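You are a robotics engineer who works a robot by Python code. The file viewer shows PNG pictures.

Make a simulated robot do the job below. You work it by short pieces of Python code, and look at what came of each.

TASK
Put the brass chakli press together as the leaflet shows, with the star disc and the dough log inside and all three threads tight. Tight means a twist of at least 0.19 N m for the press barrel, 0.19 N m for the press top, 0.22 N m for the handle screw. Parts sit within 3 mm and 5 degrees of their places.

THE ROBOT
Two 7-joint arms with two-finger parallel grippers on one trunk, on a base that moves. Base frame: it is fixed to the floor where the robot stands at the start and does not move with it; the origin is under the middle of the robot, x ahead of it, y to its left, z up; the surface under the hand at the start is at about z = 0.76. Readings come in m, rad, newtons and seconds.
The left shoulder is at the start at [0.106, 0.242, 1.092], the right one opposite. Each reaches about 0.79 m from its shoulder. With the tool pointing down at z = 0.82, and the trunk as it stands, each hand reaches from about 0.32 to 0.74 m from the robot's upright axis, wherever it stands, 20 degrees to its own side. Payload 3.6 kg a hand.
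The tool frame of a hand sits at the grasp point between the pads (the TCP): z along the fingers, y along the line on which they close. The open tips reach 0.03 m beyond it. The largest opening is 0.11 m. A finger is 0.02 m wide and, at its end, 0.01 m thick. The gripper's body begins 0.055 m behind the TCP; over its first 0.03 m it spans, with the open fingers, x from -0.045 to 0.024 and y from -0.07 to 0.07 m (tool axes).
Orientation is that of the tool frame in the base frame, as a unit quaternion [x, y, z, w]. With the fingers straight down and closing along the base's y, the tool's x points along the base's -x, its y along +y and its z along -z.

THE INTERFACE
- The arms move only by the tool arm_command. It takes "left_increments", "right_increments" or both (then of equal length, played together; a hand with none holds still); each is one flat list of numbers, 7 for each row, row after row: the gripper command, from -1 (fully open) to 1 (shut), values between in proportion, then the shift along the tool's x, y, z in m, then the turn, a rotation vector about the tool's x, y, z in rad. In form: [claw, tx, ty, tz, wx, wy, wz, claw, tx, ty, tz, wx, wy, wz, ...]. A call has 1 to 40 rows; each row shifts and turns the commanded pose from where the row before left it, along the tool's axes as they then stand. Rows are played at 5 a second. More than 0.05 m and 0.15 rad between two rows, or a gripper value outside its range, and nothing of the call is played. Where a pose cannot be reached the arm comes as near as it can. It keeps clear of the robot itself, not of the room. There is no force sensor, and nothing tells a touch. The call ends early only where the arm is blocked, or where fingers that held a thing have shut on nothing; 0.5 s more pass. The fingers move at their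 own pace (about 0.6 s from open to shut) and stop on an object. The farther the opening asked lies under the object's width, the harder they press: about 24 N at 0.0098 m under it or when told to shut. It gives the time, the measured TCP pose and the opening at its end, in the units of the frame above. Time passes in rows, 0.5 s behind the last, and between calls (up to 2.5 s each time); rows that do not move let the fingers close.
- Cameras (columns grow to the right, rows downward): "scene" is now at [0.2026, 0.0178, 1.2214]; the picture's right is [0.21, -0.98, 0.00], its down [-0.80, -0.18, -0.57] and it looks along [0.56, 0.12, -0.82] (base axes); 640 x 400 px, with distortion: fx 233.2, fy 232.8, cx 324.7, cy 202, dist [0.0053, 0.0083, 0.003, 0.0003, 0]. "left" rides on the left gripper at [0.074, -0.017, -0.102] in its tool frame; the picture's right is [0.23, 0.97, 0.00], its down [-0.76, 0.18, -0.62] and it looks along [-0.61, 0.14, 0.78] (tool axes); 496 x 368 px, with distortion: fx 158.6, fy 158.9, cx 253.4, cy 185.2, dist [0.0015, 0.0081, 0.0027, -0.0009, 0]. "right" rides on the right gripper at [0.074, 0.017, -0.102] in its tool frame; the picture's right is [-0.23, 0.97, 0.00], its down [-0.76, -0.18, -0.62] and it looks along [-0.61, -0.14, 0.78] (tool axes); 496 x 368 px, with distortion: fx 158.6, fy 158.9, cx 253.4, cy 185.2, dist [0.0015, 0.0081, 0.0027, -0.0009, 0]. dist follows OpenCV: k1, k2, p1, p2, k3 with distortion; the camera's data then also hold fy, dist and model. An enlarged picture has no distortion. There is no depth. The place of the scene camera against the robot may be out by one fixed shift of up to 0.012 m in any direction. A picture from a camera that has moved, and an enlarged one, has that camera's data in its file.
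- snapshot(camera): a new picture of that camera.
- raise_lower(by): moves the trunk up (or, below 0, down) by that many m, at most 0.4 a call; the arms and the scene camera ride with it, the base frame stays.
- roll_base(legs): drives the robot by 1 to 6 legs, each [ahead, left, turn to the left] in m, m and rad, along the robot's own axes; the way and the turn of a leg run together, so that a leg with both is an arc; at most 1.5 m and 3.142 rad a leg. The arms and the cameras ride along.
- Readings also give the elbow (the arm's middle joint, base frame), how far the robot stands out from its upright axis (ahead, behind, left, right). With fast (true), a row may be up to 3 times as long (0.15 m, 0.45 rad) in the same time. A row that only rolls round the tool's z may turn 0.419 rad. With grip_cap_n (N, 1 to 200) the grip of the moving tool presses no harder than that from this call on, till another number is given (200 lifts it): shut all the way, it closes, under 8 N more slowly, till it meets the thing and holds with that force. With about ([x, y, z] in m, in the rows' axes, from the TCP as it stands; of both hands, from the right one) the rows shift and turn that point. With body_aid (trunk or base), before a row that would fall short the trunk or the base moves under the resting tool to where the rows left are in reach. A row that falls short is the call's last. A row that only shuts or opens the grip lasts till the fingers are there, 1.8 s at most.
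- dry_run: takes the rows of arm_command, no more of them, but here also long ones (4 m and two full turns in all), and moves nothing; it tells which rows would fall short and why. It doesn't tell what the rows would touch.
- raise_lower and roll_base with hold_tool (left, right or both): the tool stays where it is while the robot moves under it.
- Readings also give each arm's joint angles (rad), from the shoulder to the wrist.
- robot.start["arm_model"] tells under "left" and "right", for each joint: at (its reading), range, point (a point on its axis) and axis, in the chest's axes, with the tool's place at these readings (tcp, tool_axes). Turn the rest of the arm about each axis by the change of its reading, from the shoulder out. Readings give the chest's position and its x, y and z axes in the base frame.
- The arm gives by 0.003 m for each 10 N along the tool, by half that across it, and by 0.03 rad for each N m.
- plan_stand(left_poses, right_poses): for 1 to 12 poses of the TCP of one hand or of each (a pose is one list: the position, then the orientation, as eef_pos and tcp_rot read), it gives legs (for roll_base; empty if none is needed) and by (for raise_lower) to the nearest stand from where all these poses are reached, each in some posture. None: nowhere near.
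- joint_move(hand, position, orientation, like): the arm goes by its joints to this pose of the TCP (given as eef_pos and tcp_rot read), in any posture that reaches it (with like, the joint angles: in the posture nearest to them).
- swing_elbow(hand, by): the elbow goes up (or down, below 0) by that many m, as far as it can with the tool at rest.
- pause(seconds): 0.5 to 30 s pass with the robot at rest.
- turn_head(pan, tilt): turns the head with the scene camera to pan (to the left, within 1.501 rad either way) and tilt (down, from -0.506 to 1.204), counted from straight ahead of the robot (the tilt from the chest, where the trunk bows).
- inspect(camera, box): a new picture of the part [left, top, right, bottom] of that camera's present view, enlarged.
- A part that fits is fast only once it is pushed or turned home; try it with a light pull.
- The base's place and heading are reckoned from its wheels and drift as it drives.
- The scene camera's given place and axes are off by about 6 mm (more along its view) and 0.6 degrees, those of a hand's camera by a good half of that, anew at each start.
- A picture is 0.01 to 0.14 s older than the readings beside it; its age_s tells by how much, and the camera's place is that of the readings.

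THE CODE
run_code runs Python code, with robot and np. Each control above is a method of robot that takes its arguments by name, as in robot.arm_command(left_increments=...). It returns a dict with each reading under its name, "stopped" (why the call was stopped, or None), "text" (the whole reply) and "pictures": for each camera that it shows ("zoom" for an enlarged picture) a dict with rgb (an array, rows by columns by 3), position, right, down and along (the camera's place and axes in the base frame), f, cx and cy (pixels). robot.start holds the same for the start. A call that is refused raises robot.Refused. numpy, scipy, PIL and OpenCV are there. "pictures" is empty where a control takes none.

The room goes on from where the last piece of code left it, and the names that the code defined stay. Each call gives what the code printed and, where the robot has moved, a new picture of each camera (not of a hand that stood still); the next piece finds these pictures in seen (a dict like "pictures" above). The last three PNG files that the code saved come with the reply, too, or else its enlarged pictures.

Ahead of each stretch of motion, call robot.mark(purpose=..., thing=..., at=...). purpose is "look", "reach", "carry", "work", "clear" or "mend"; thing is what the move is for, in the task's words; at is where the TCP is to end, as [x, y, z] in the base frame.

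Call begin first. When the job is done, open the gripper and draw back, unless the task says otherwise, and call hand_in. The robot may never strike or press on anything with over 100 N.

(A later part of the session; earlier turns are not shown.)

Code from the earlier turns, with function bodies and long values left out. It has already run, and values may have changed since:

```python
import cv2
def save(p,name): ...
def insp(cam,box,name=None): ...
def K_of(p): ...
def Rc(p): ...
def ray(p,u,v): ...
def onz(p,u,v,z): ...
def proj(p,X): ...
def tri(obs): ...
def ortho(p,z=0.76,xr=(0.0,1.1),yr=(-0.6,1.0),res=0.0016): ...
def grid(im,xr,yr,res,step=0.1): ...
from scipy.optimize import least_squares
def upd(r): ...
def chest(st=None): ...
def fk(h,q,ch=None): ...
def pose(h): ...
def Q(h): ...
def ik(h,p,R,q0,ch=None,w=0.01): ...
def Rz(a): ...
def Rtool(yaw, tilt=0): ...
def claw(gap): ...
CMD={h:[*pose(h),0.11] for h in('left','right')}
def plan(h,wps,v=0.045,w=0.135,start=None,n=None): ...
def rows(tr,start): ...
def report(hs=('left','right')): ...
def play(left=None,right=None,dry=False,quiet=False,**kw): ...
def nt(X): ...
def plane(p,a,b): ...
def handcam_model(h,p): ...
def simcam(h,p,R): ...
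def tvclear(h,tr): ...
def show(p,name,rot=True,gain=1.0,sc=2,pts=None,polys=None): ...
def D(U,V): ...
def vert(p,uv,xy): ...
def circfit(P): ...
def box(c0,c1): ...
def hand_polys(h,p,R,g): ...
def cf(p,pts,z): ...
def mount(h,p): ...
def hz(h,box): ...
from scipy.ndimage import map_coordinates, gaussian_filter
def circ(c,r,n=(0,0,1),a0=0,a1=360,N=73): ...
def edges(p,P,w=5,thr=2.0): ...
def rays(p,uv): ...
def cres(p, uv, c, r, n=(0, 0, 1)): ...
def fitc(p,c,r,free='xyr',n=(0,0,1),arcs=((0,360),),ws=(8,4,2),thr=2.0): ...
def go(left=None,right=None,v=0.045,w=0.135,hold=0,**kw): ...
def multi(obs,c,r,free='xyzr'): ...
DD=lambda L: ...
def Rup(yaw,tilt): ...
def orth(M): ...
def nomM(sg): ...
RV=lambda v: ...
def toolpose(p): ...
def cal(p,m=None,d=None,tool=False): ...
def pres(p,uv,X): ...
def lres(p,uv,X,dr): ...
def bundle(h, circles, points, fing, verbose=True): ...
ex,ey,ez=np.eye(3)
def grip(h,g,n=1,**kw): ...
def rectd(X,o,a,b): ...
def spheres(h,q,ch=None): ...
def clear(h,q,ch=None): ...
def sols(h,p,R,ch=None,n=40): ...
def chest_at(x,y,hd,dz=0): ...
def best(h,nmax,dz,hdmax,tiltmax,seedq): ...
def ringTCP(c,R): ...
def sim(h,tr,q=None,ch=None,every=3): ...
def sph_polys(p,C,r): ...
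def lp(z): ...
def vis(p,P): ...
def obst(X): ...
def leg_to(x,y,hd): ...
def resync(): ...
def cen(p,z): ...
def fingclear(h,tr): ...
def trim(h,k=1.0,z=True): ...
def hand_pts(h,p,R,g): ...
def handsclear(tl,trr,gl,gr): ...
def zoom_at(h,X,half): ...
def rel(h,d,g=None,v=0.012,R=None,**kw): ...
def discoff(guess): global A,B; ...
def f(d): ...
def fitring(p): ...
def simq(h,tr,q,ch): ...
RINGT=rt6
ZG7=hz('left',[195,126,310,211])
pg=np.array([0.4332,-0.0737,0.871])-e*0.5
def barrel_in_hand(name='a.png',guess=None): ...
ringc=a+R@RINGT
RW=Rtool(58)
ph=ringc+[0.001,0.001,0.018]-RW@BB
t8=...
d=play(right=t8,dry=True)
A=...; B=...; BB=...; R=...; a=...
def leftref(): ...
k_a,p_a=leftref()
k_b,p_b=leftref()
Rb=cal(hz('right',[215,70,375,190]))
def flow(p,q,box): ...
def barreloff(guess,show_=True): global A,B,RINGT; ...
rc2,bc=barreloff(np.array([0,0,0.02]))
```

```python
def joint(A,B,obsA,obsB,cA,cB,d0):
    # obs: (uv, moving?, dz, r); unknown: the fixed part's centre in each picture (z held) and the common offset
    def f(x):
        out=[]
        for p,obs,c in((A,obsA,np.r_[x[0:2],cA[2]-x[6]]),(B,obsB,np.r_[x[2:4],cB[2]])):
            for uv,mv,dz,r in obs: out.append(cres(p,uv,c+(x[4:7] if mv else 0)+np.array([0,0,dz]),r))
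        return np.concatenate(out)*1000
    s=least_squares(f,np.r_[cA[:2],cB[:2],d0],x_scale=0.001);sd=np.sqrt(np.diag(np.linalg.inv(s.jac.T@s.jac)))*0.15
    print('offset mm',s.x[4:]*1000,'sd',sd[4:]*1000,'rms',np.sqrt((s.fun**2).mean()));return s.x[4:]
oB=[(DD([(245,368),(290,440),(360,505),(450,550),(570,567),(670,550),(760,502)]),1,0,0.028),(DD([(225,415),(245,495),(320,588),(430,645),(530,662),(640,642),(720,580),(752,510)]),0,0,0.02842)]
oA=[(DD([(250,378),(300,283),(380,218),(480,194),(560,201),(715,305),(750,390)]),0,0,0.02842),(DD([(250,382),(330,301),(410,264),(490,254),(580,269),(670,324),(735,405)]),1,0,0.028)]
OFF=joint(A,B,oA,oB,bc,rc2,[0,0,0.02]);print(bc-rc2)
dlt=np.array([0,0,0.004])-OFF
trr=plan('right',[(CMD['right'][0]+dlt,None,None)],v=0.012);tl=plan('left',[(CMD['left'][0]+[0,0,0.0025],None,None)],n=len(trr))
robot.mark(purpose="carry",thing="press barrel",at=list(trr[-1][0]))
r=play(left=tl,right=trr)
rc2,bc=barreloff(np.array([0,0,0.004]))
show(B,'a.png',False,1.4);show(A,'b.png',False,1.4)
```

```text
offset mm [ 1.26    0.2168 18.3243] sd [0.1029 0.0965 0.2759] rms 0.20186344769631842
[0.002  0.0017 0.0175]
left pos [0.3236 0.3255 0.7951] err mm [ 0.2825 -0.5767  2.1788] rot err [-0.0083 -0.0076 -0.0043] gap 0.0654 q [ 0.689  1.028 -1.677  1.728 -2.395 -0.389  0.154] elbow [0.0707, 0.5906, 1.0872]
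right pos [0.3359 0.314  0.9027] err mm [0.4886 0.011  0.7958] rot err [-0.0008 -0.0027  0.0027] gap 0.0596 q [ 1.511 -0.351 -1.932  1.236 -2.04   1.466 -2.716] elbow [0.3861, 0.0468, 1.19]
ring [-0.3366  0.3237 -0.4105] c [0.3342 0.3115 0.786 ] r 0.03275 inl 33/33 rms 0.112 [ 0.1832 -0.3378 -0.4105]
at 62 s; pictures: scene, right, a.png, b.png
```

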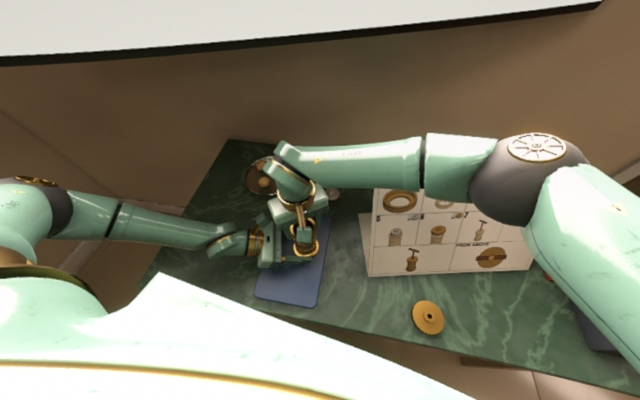

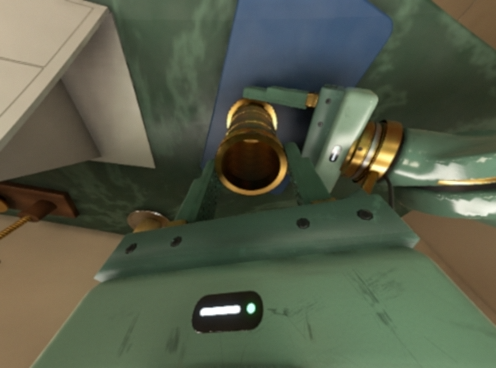

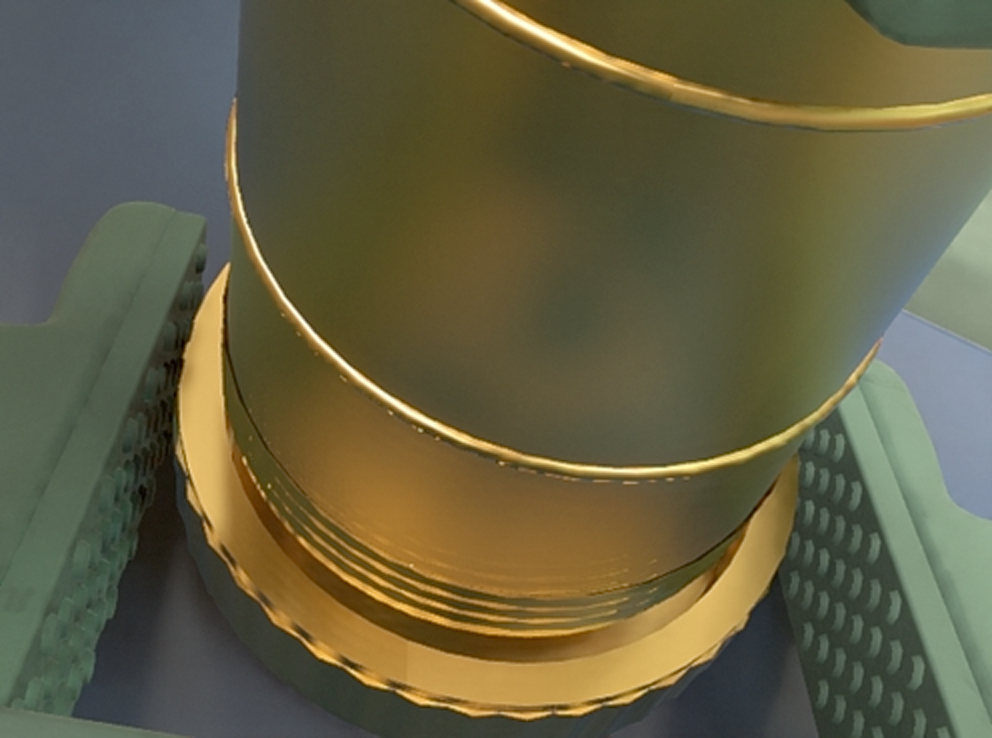

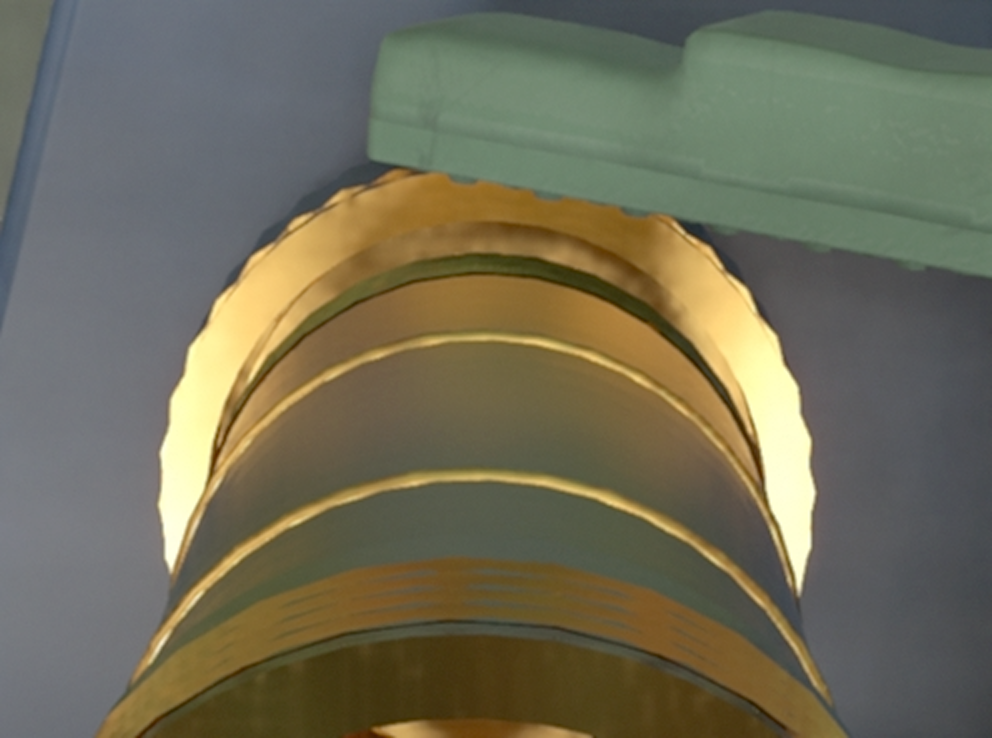

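```python
oB=[(DD([(233,445),(275,518),(350,586),(440,624),(530,637),(620,622),(700,578),(740,535)]),1,0,0.028),(DD([(245,495),(320,588),(430,645),(530,662),(640,642),(720,580)]),0,0,0.02842)]
oA=[(DD([(222,412),(270,322),(360,250),(480,221),(570,234),(660,286),(730,375),(757,440)]),0,0,0.02842),oA[1]]
OFF=joint(A,B,oA,oB,bc,rc2,[0,0,0.005])
def ridge(p,P,w):
    g=gaussian_filter(p['rgb'].astype(float).sum(2),0.8);uv=proj(p,P);tg=np.gradient(uv,axis=0);nr=np.c_[tg[:,1],-tg[:,0]];nr/=np.linalg.norm(nr,axis=1)[:,None];s=np.arange(-w,w+.01,0.25);out=[]
    for a,b in zip(uv,nr):
        q=a+s[:,None]*b
        if q.min()<5 or q[:,0].max()>g.shape[1]-6 or q[:,1].max()>g.shape[0]-6: continue
        f=lambda q:map_coordinates(g,[q[:,1],q[:,0]],order=1)
        pr=f(q)-np.maximum(f(q+4*b),f(q-4*b));i=pr.argmax()
        if pr[i]>25: out.append(q[i])
    return np.array(out)
def bandpos(guess,name=None):
    # lower bright band of the barrel against the ring's top centre, seen from the left hand
    B=cal(hz('left',[195,118,310,203]));a2,R2=toolpose(B);rc=a2+R2@RINGT;c=rc+guess
    for w in(16,5):
        uv=ridge(B,circ(c,0.028,a0=60,a1=185,N=60),w);s=least_squares(lambda x:cres(B,uv,x,0.028)*1000,c,loss='cauchy',f_scale=0.15,x_scale=0.001);c=s.x
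    s2=least_squares(lambda z:cres(B,uv,[*(rc[:2]+BAND0[:2]),z[0]],0.028)*1000,c[2:],loss='cauchy',f_scale=0.15,x_scale=0.001)
    if name: show(B,name,False,1.4)
    print('band',(c-rc-BAND0)*1000,'height if centred %.2f mm'%((s2.x[0]-rc[2]-BAND0[2])*1000),len(uv));return c-rc
BAND0=np.zeros(3);BAND0=bandpos(OFF+[0,0,0.03])-OFF;print(BAND0)
dlt=np.array([0,0,-0.003])-OFF
robot.mark(purpose="carry",thing="press barrel",at=list(CMD['right'][0]+dlt))
r=play(right=plan('right',[(CMD['right'][0]+dlt*[1,1,0.4],None,None),(CMD['right'][0]+dlt,None,None)],v=0.003))
bp=bandpos(BAND0,'b.png');BT,BB,_=barrel_in_hand()
```

```text
offset mm [0.5654 1.0061 5.8941] sd [0.0988 0.0931 0.2976] rms 0.12427045168429926
band [ 1.379  -0.3255 33.8531] height if centred 35.10 mm 60
[ 0.0008 -0.0013  0.028 ]
right pos [0.3359 0.3146 0.8981] err mm [1.054  1.617  5.0899] rot err [-0.0043 -0.0047 -0.    ] gap 0.0596 q [ 1.501 -0.356 -1.941  1.225 -2.042  1.459 -2.716] elbow [0.3837, 0.0499, 1.1879]
band [-0.2606  0.5345  0.8573] height if centred -0.19 mm 60
c [ 0.0028 -0.0001  0.0135] r 0.02457 inl 120/120 rms 0.038
c [ 0.0024 -0.0002  0.0137] r 0.02961 inl 63/64 rms 0.067
c [0.0033 0.     0.1115] r 0.02800 inl 38/39 rms 0.080
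at 64 s; pictures: scene, right, b.png, a.png
```

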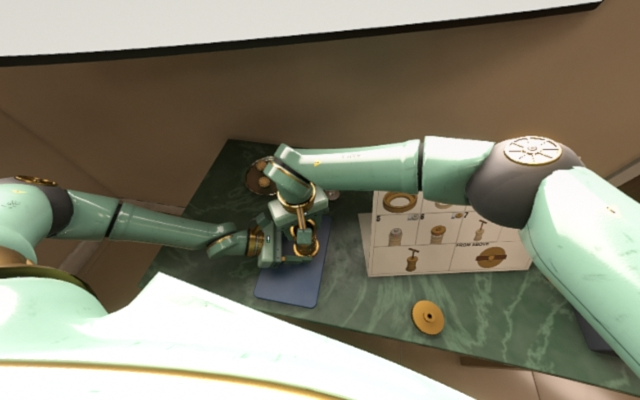

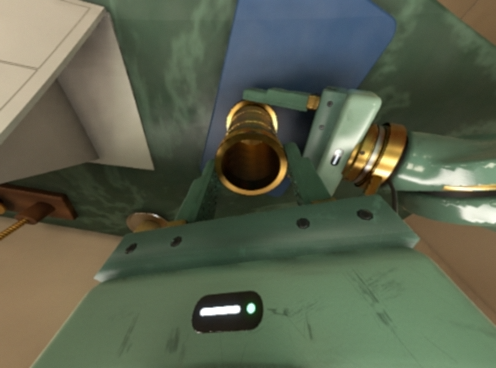

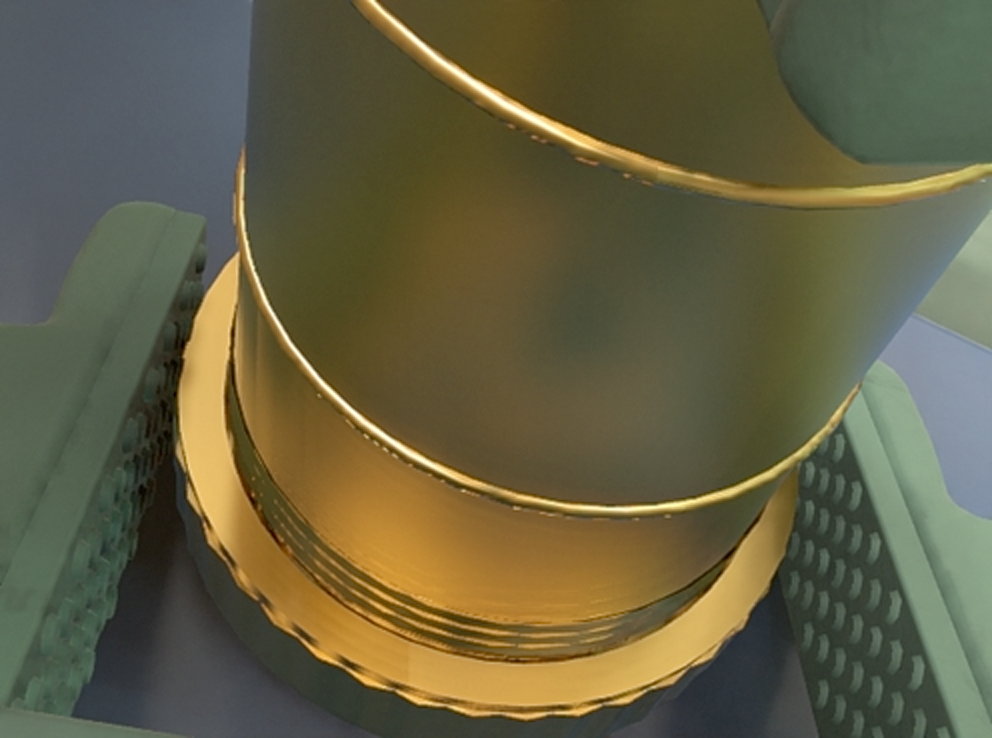

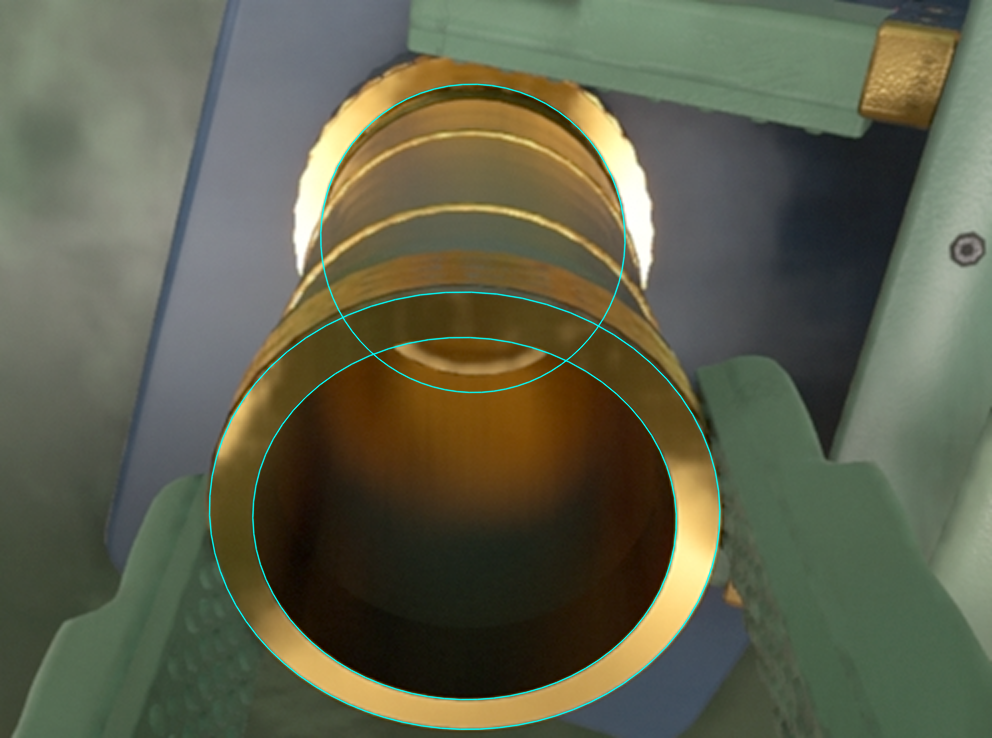

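```python
A=cal(hz('right',[215,85,290,141]));show(A,'a.png',False,1.5)
B=cal(hz('left',[210,145,295,205]));show(B,'b.png',False,1.5)
```

```text
at 64 s; pictures: a.png, b.png
```

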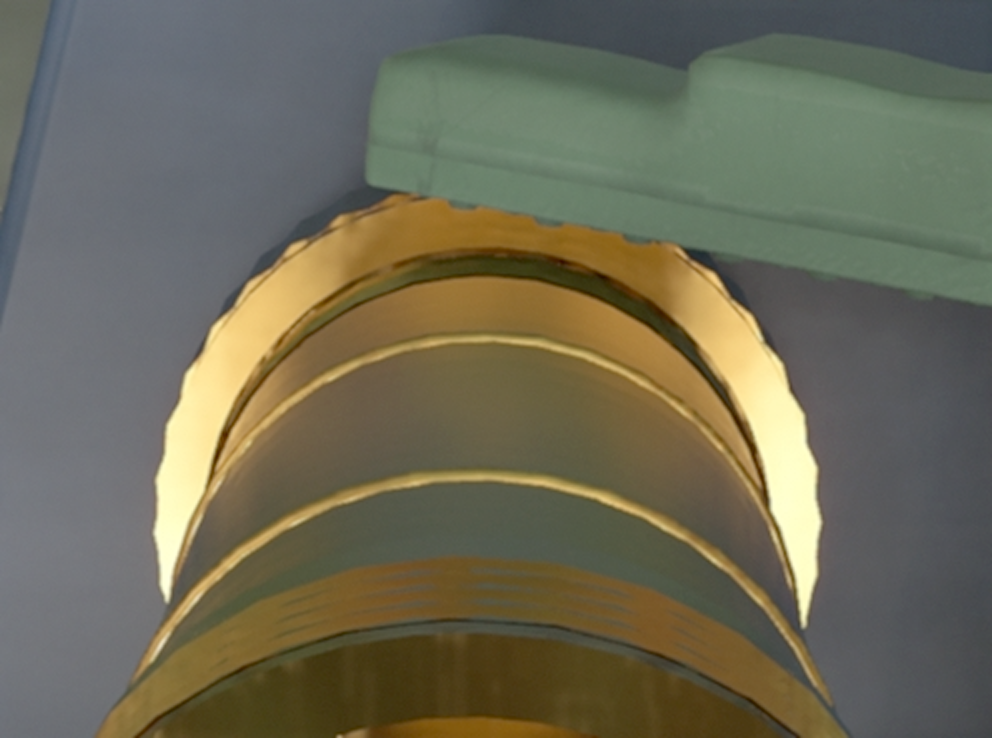

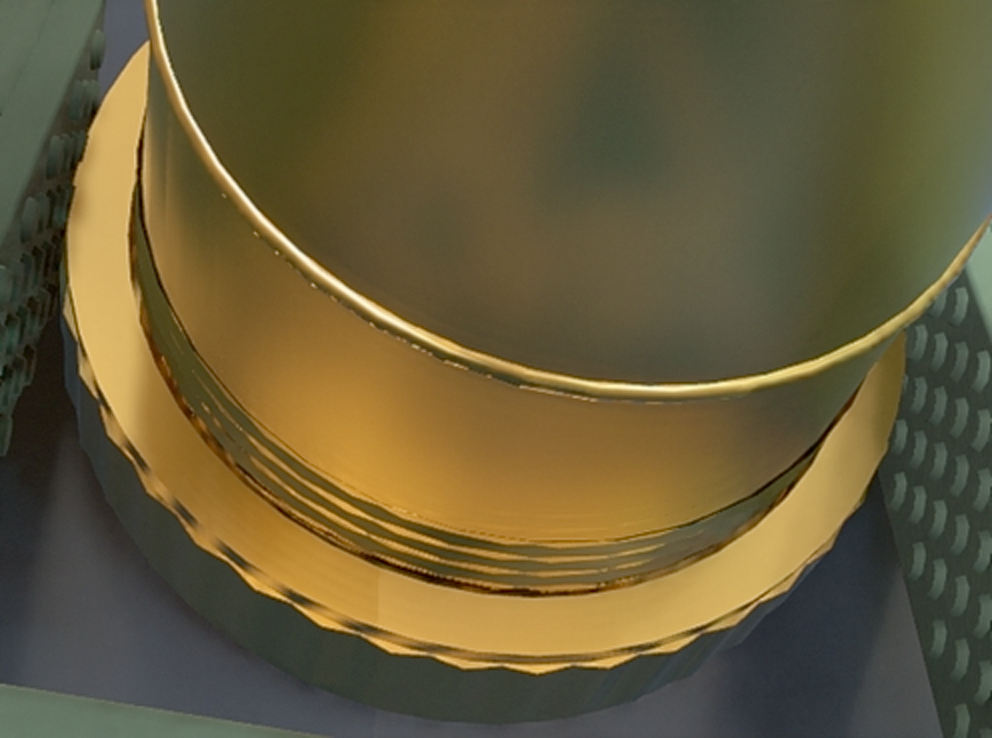

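```python
def turn_traj(h,ang,ax_tool=(0,0,0),shift=(0,0,0),g=None,w=0.35,start=None,early=(0,0,0)):
    p,R,g0=start or CMD[h];ax=np.array(ax_tool,float);c=p+R@ax;g=g0 if g is None else g
    N=int(np.ceil(abs(ang)/w))+1
    while True:
        k=np.arange(N);wt=np.minimum(1,np.minimum((k+1)/2.0,(N-k)/2.0))
        if wt.max()/wt.sum()*abs(ang)<=w: break
        N+=1
    u=np.cumsum(wt)/wt.sum();out=[]
    for i,s in enumerate(u):
        Ri=R@RV([0,0,ang*s]);out.append((c+np.array(shift)*s+np.array(early)*min(1,(i+1)/2)-Ri@ax,Ri,g))
    return out
ax=np.array([0.0028,-0.0001,0])
t=turn_traj('right',2.8,ax,shift=[0,0,-0.001],early=[0.0003,0.0004,0.002],w=0.3)
print(handsclear([CMD['left']],turn_traj('right',6.3,ax,shift=[0,0,-0.004],w=0.3),0.0655,0.075))
d=play(right=t,dry=True)
if 'every row' in d['text']:
    robot.mark(purpose="work",thing="press barrel",at=list(t[-1][0]))
    r=play(right=t,fast=True,grip_cap_n=9);report(['left'])
    bp=bandpos(BAND0,'b.png');BT,BB,_=barrel_in_hand()
```

```text
[0.013, 0.015, 0.016, 0.024, 0.036, 0.048, 0.052, 0.044, 0.035, 0.03, 0.022, 0.015, 0.014, 0.017, 0.025, 0.032, 0.035, 0.036, 0.032, 0.028, 0.023, 0.017]
11 rows; every row is in reach
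right pos [0.3337 0.3093 0.8964] err mm [0.4579 1.1004 2.3899] rot err [-0.0025  0.0031  0.0043] gap 0.0596 q [ 1.262 -0.281 -1.669  1.26  -2.503  1.78  -0.089] elbow [0.3802, 0.0242, 1.1257]
left pos [0.3235 0.3248 0.7944] err mm [ 0.1825 -1.2767  1.4788] rot err [-0.0032 -0.0032 -0.0055] gap 0.0654 q [ 0.696  1.03  -1.682  1.731 -2.398 -0.384  0.157] elbow [0.0695, 0.5892, 1.0905]
band [-0.1696  0.5294 -0.3841] height if centred -1.37 mm 60
c [ 0.0028 -0.0002  0.0137] r 0.02457 inl 119/119 rms 0.054
c [ 0.0029 -0.0003  0.0136] r 0.02961 inl 62/63 rms 0.082
c [ 0.0035 -0.0004  0.1117] r 0.02800 inl 39/40 rms 0.090
at 66 s; pictures: scene, right, b.png, a.png
```

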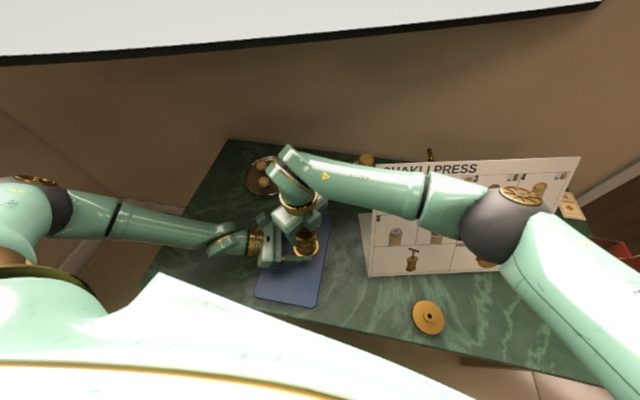

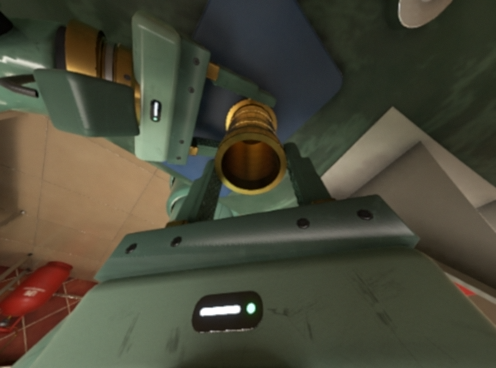

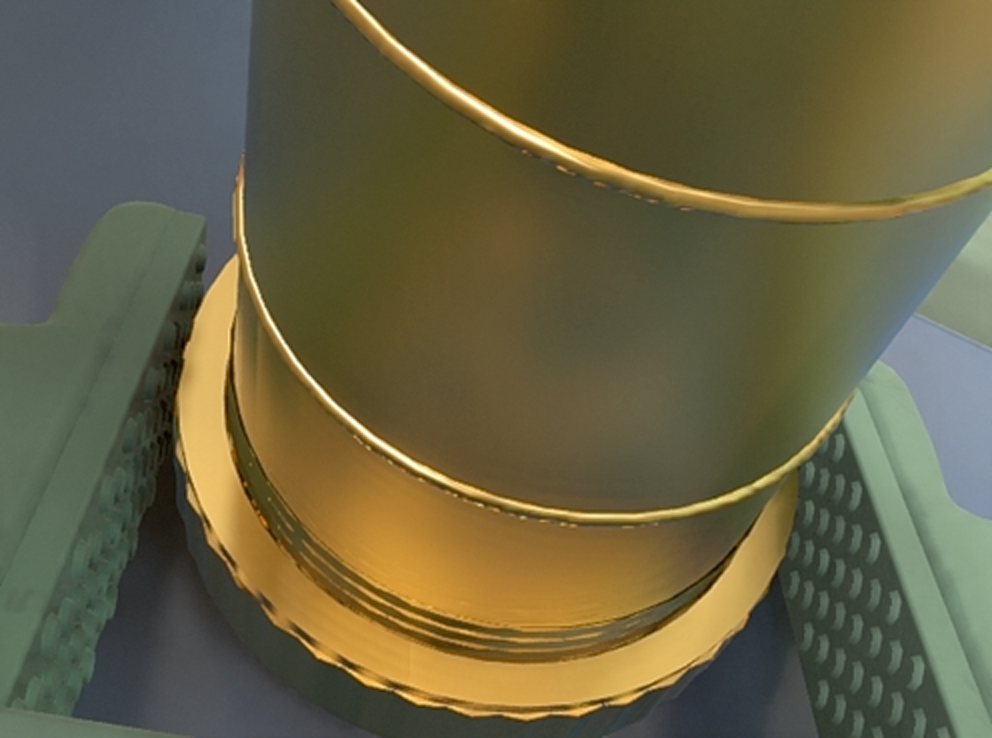

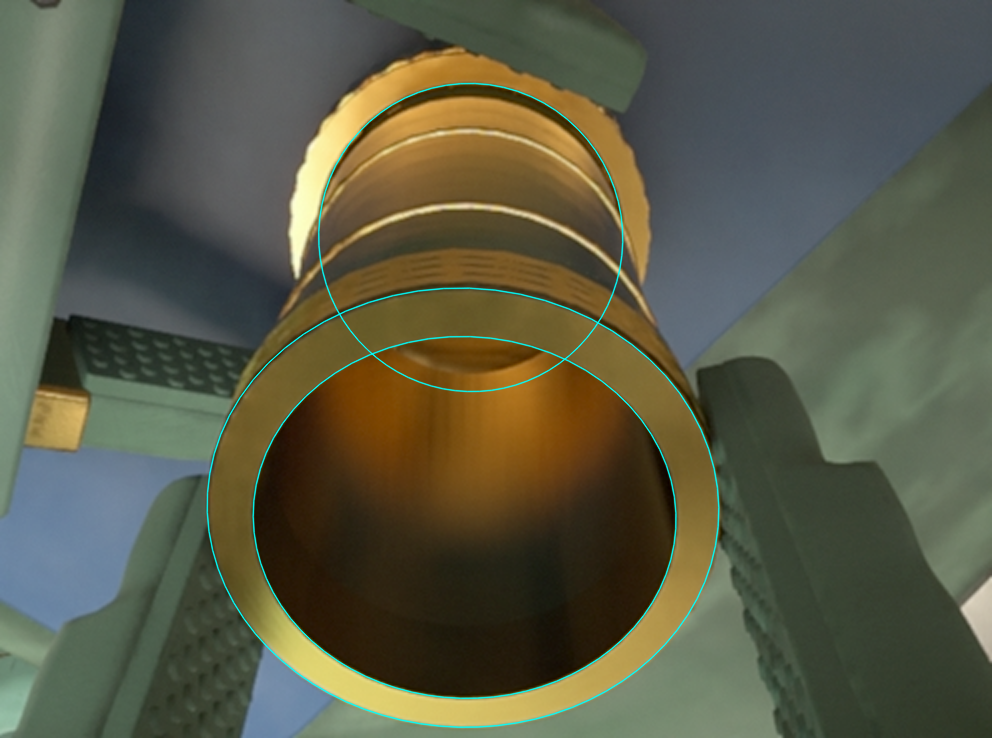

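```python
t=turn_traj('right',2.9,ax,shift=[0,0,-0.0007],w=0.36)
d=play(right=t,dry=True)
if 'every row' in d['text']:
    robot.mark(purpose="work",thing="press barrel",at=list(t[-1][0]))
    r=play(right=t,fast=True);report(['left']);print([l for l in r['text'].split('\n') if 'allow' in l],clear('right',Q('right')))
    bp=bandpos(bp,'b.png');BT,BB,_=barrel_in_hand()
```

```text
10 rows; every row is in reach
right pos [0.3347 0.3147 0.8953] err mm [1.122  0.9479 1.9899] rot err [-0.0029  0.0056 -0.0035] gap 0.0596 q [ 1.203 -0.298 -1.599  1.22  -2.609  1.847  2.744] elbow [0.3672, 0.0292, 1.1123]
left pos [0.3237 0.3248 0.7945] err mm [ 0.3825 -1.2767  1.5788] rot err [-0.0066 -0.0054 -0.0015] gap 0.0654 q [ 0.696  1.03  -1.682  1.731 -2.396 -0.384  0.157] elbow [0.0695, 0.5892, 1.0905]
["right joints allow a turn about the tool's z of: [0.349, -5.934]"] {'leaf': 0.098, 'tv': 0.162, 'wall': 0.311}
band [-0.141   0.5458 -1.3512] height if centred -2.34 mm 60
c [ 0.0028 -0.0001  0.0135] r 0.02457 inl 120/120 rms 0.041
c [ 0.0027 -0.0001  0.0134] r 0.02961 inl 67/67 rms 0.069
c [ 0.0026 -0.0004  0.1115] r 0.02800 inl 40/40 rms 0.066
at 69 s; pictures: scene, right, b.png, a.png
```

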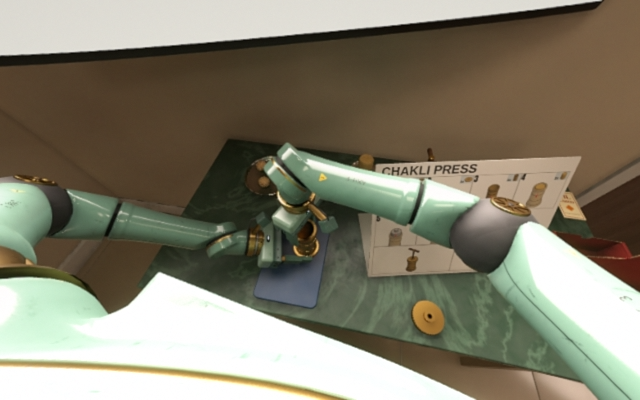

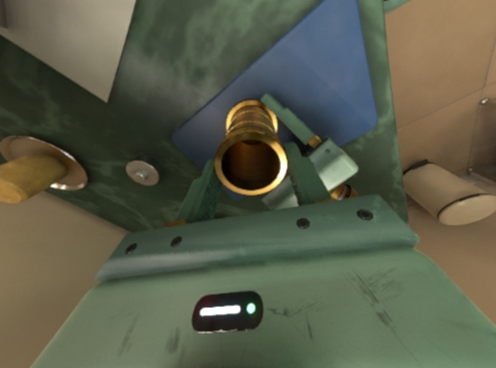

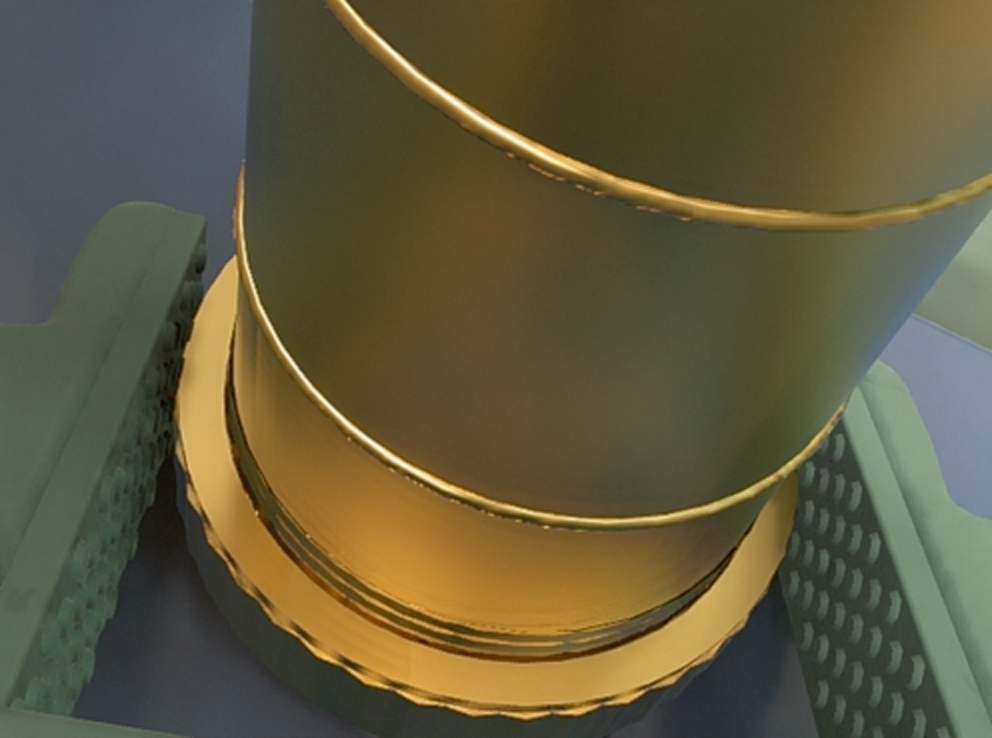

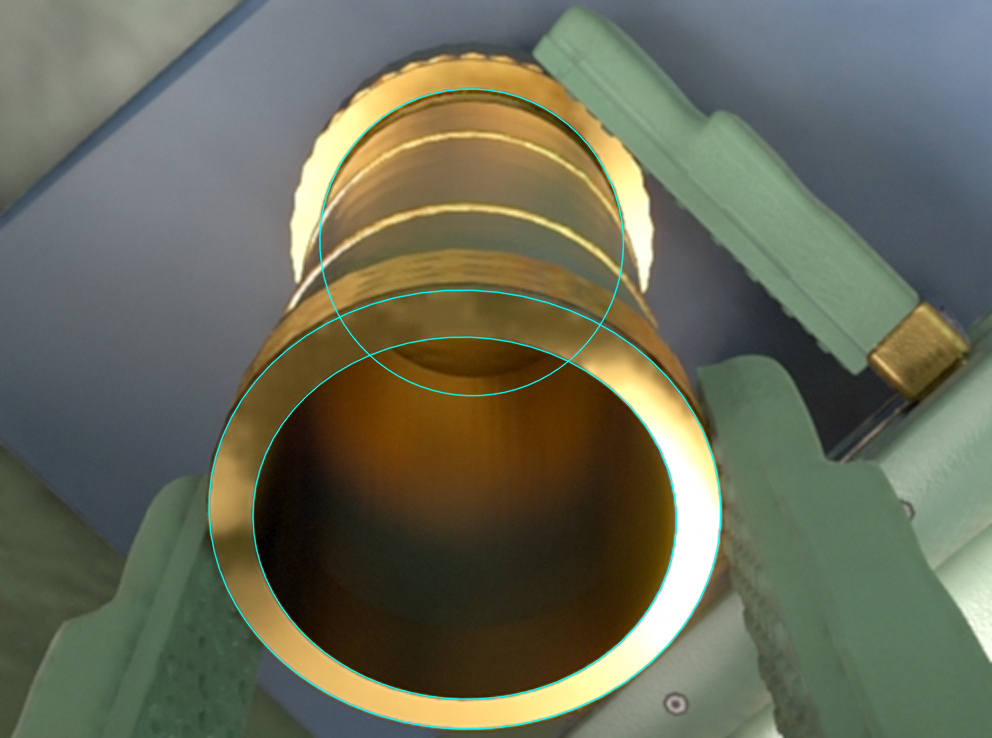

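```python
AX=np.array([0.3339,0.3112])
def windback(h,ang,z,gopen,axy=None,lift=0):
    p,R,g=CMD[h];axy=AX if axy is None else axy
    t=[(p,R,gopen)]+turn_traj(h,-ang,g=gopen,w=0.41,early=np.r_[axy,z]-p)
    return t+[t[-1],(t[-1][0],t[-1][1],0.0)]
def run(h,t,purpose,thing,**kw):
    d=play(**{h:t},dry=True)
    if 'every row is in reach' not in d['text']: raise Exception('short')
    robot.mark(purpose=purpose,thing=thing,at=[float(x) for x in t[-1][0]])
    r=play(**{h:t},**kw)
    if r['stopped']: raise Exception('stopped')
    return r
r=run('right',windback('right',5.6,0.8955,0.074),'work','press barrel',fast=True)
bp=bandpos(bp);BT,BB,_=barrel_in_hand()
r=run('right',turn_traj('right',5.6,[BT[0],0,0],shift=[0,0,-0.0022],w=0.38),'work','press barrel',fast=True);report(['left'])
bp=bandpos(bp-[0,0,0.0018],'b.png');BT,BB,_=barrel_in_hand(guess=BT)
```

```text
18 rows; every row is in reach
right pos [0.3346 0.3109 0.8948] err mm [ 0.7 -0.3 -0.7] rot err [0.0018 0.0009 0.0034] gap 0.0592 q [ 1.588 -0.379 -2.039  1.248 -1.876  1.333 -2.564] elbow [0.3848, 0.0548, 1.2078]
band [-0.1789  0.5125 -1.3314] height if centred -2.31 mm 60
c [-0.0004 -0.0001  0.0141] r 0.02457 inl 119/120 rms 0.045
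c [0.0005 0.0001 0.013 ] r 0.02961 inl 64/64 rms 0.086
c [-0.0004 -0.0003  0.1121] r 0.02800 inl 40/40 rms 0.085
16 rows; every row is in reach
right pos [0.3351 0.3109 0.8938] err mm [ 0.9262 -0.2102  0.5   ] rot err [0.     0.     0.0008] gap 0.0592 q [ 1.192 -0.284 -1.597  1.243 -2.628  1.85   2.744] elbow [0.3723, 0.0256, 1.1098]
left pos [0.3239 0.3252 0.7945] err mm [ 0.5825 -0.8767  1.5788] rot err [-0.0039 -0.0036 -0.0003] gap 0.0654 q [ 0.695  1.03  -1.681  1.73  -2.396 -0.382  0.155] elbow [0.0723, 0.589, 1.0898]
band [-0.1506  0.4734 -3.608 ] height if centred -4.52 mm 60
c [-0.0011 -0.0002  0.0144] r 0.02457 inl 120/120 rms 0.036
c [-0.0011 -0.0001  0.0142] r 0.02961 inl 50/51 rms 0.048
c [-0.0015 -0.0002  0.1124] r 0.02800 inl 38/40 rms 0.108
at 77 s; pictures: scene, right, b.png, a.png
```

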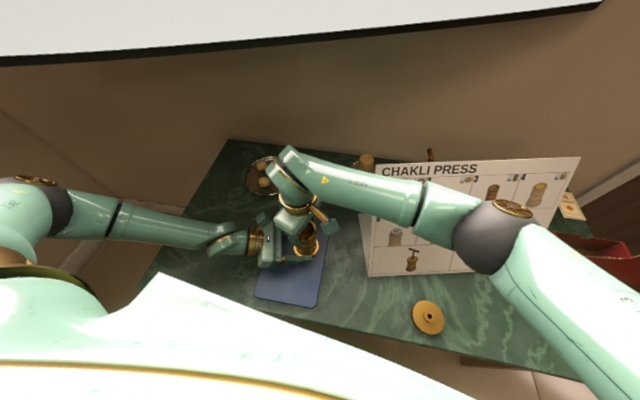

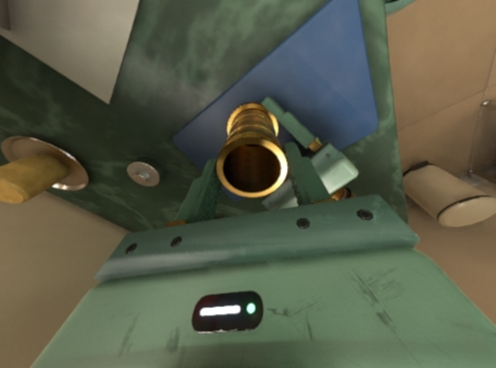

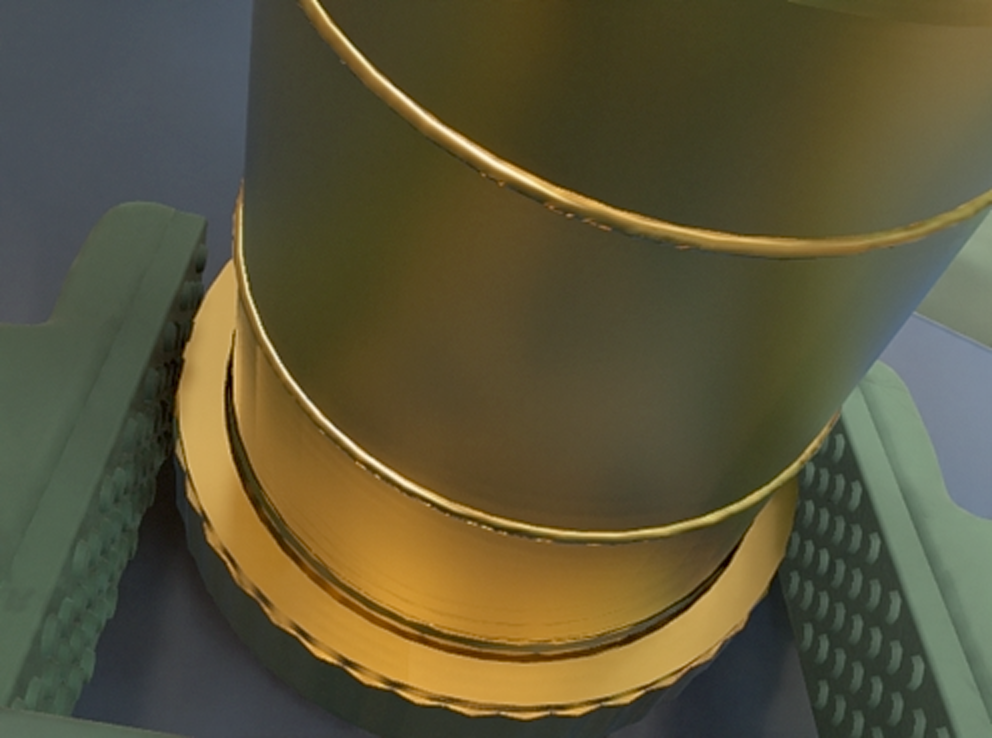

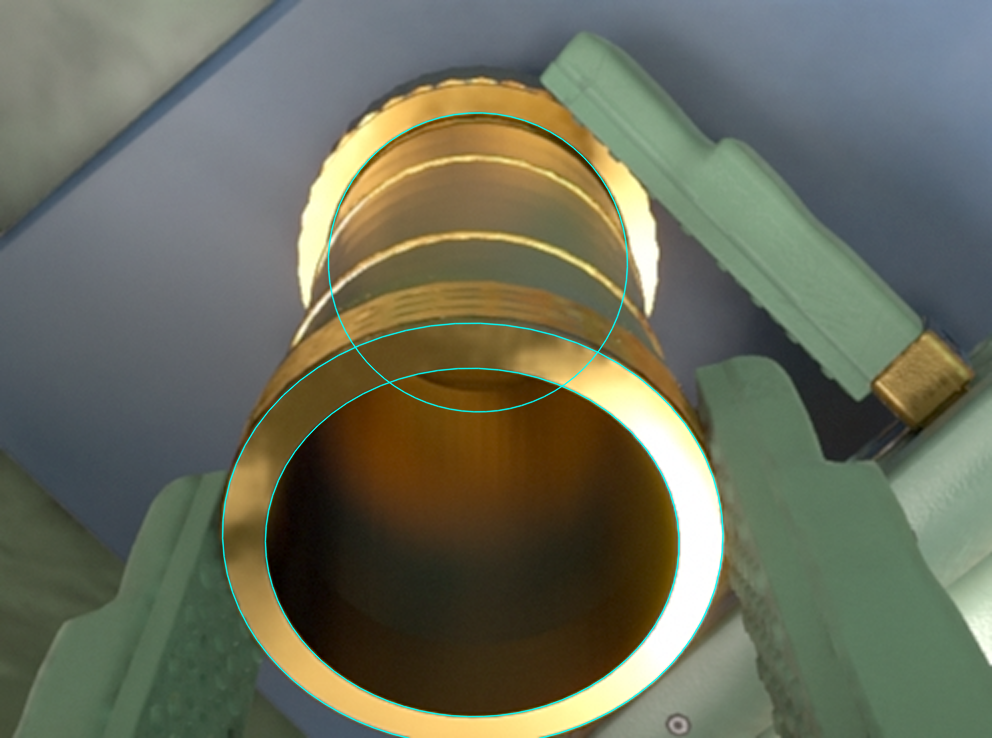

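```python
r=run('right',windback('right',5.6,0.8935,0.074),'work','press barrel',fast=True)
BT,BB,_=barrel_in_hand(guess=BT)
r=run('right',turn_traj('right',4.0,[BT[0],0,0],shift=[0,0,-0.0018],w=0.38),'work','press barrel',fast=True);report(['left'])
bp=bandpos(bp-[0,0,0.0012],'b.png');BT,BB,_=barrel_in_hand(guess=BT)
```

```text
18 rows; every row is in reach
right pos [0.3342 0.3126 0.8935] err mm [0.3 1.4 0. ] rot err [ 0.0027 -0.0009  0.0034] gap 0.0587 q [ 1.578 -0.377 -2.037  1.244 -1.89   1.332 -2.559] elbow [0.3851, 0.0541, 1.2037]
c [ 0.0003 -0.0001  0.0141] r 0.02457 inl 120/120 rms 0.050
c [0.001  0.     0.0133] r 0.02961 inl 53/53 rms 0.077
c [ 0.0003 -0.0007  0.1121] r 0.02800 inl 38/40 rms 0.124
12 rows; every row is in reach
right pos [0.3337 0.3129 0.8919] err mm [0.22   1.9203 0.2   ] rot err [ 0.004   0.0001 -0.0019] gap 0.0582 q [ 1.246 -0.288 -1.663  1.243 -2.517  1.772  1.208] elbow [0.3737, 0.0286, 1.1265]
left pos [0.3238 0.3251 0.7944] err mm [ 0.4825 -0.9767  1.4788] rot err [-0.0024 -0.0043  0.0007] gap 0.0655 q [ 0.693  1.031 -1.677  1.733 -2.395 -0.379  0.15 ] elbow [0.0708, 0.5874, 1.0876]
band [-0.1264  0.3099 -5.4574] height if centred -6.09 mm 60
c [ 0.0002 -0.0001  0.0141] r 0.02457 inl 120/120 rms 0.049
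c [-0.     -0.0001  0.0143] r 0.02961 inl 48/49 rms 0.052
c [-0.0008 -0.0003  0.1121] r 0.02800 inl 32/34 rms 0.119
at 86 s; pictures: scene, right, b.png, a.png
```

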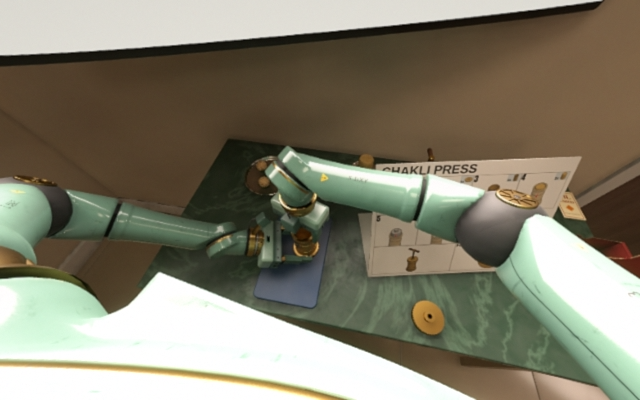

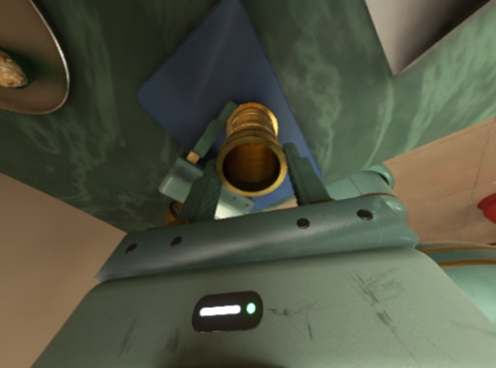

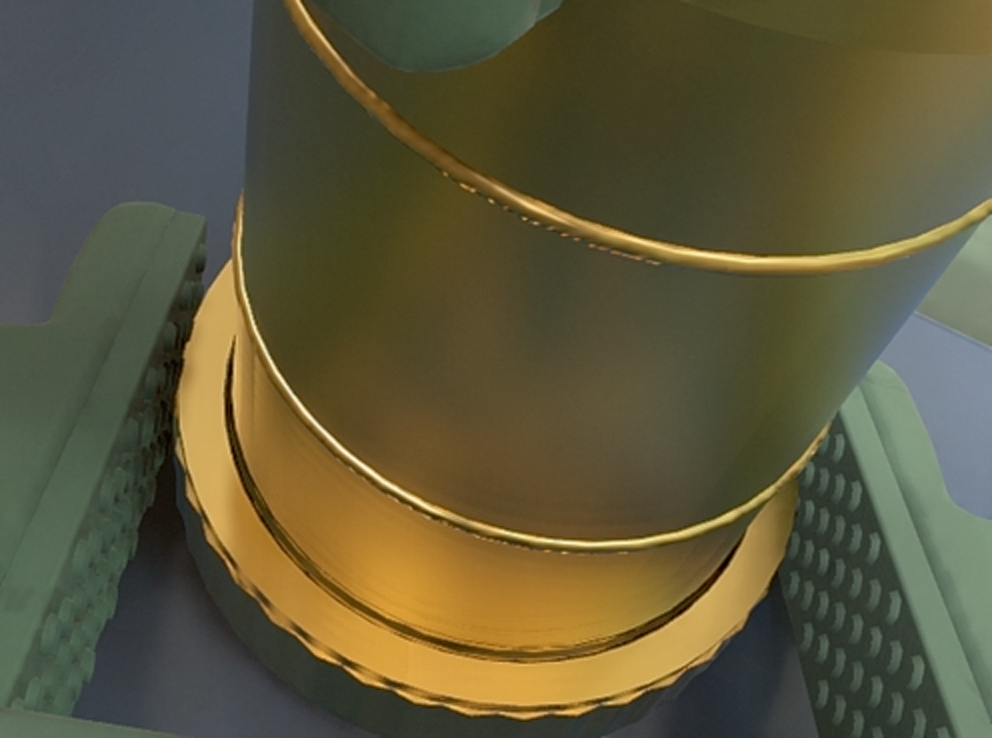

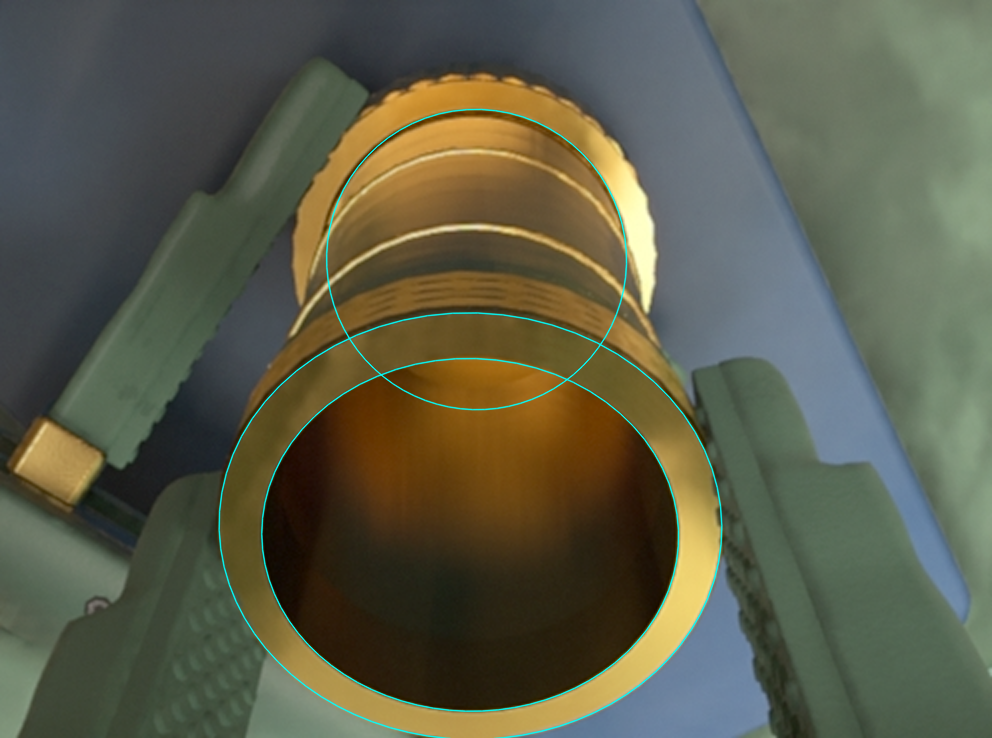

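```python
r=run('right',turn_traj('right',1.6,[BT[0],0,0],shift=[0,0,-0.0005],w=0.25),'work','press barrel',fast=True);report(['left'])
bp=bandpos(bp-[0,0,0.0003],'b.png');BT,BB,_=barrel_in_hand(guess=BT)
```

```text
8 rows; every row is in reach
right pos [0.3332 0.3106 0.8914] err mm [-0.4703 -0.5855  0.2   ] rot err [-0.0043  0.0014  0.0149] gap 0.0592 q [ 1.203 -0.29  -1.618  1.234 -2.597  1.829  2.745] elbow [0.3735, 0.026, 1.1124]
left pos [0.3236 0.3266 0.7945] err mm [0.2825 0.5233 1.5788] rot err [-0.0041 -0.0066 -0.0021] gap 0.0647 q [ 0.698  1.03  -1.686  1.726 -2.4   -0.389  0.162] elbow [0.0723, 0.5909, 1.0888]
band [-1.0355  1.5965 -5.024 ] height if centred -8.55 mm 60
c [-0.0033 -0.0001  0.0133] r 0.02457 inl 111/111 rms 0.030
c [-0.0034 -0.0001  0.0132] r 0.02961 inl 47/47 rms 0.062
c [-0.0041 -0.0007  0.1113] r 0.02800 inl 33/39 rms 0.105
at 88 s; pictures: scene, right, b.png, a.png
```

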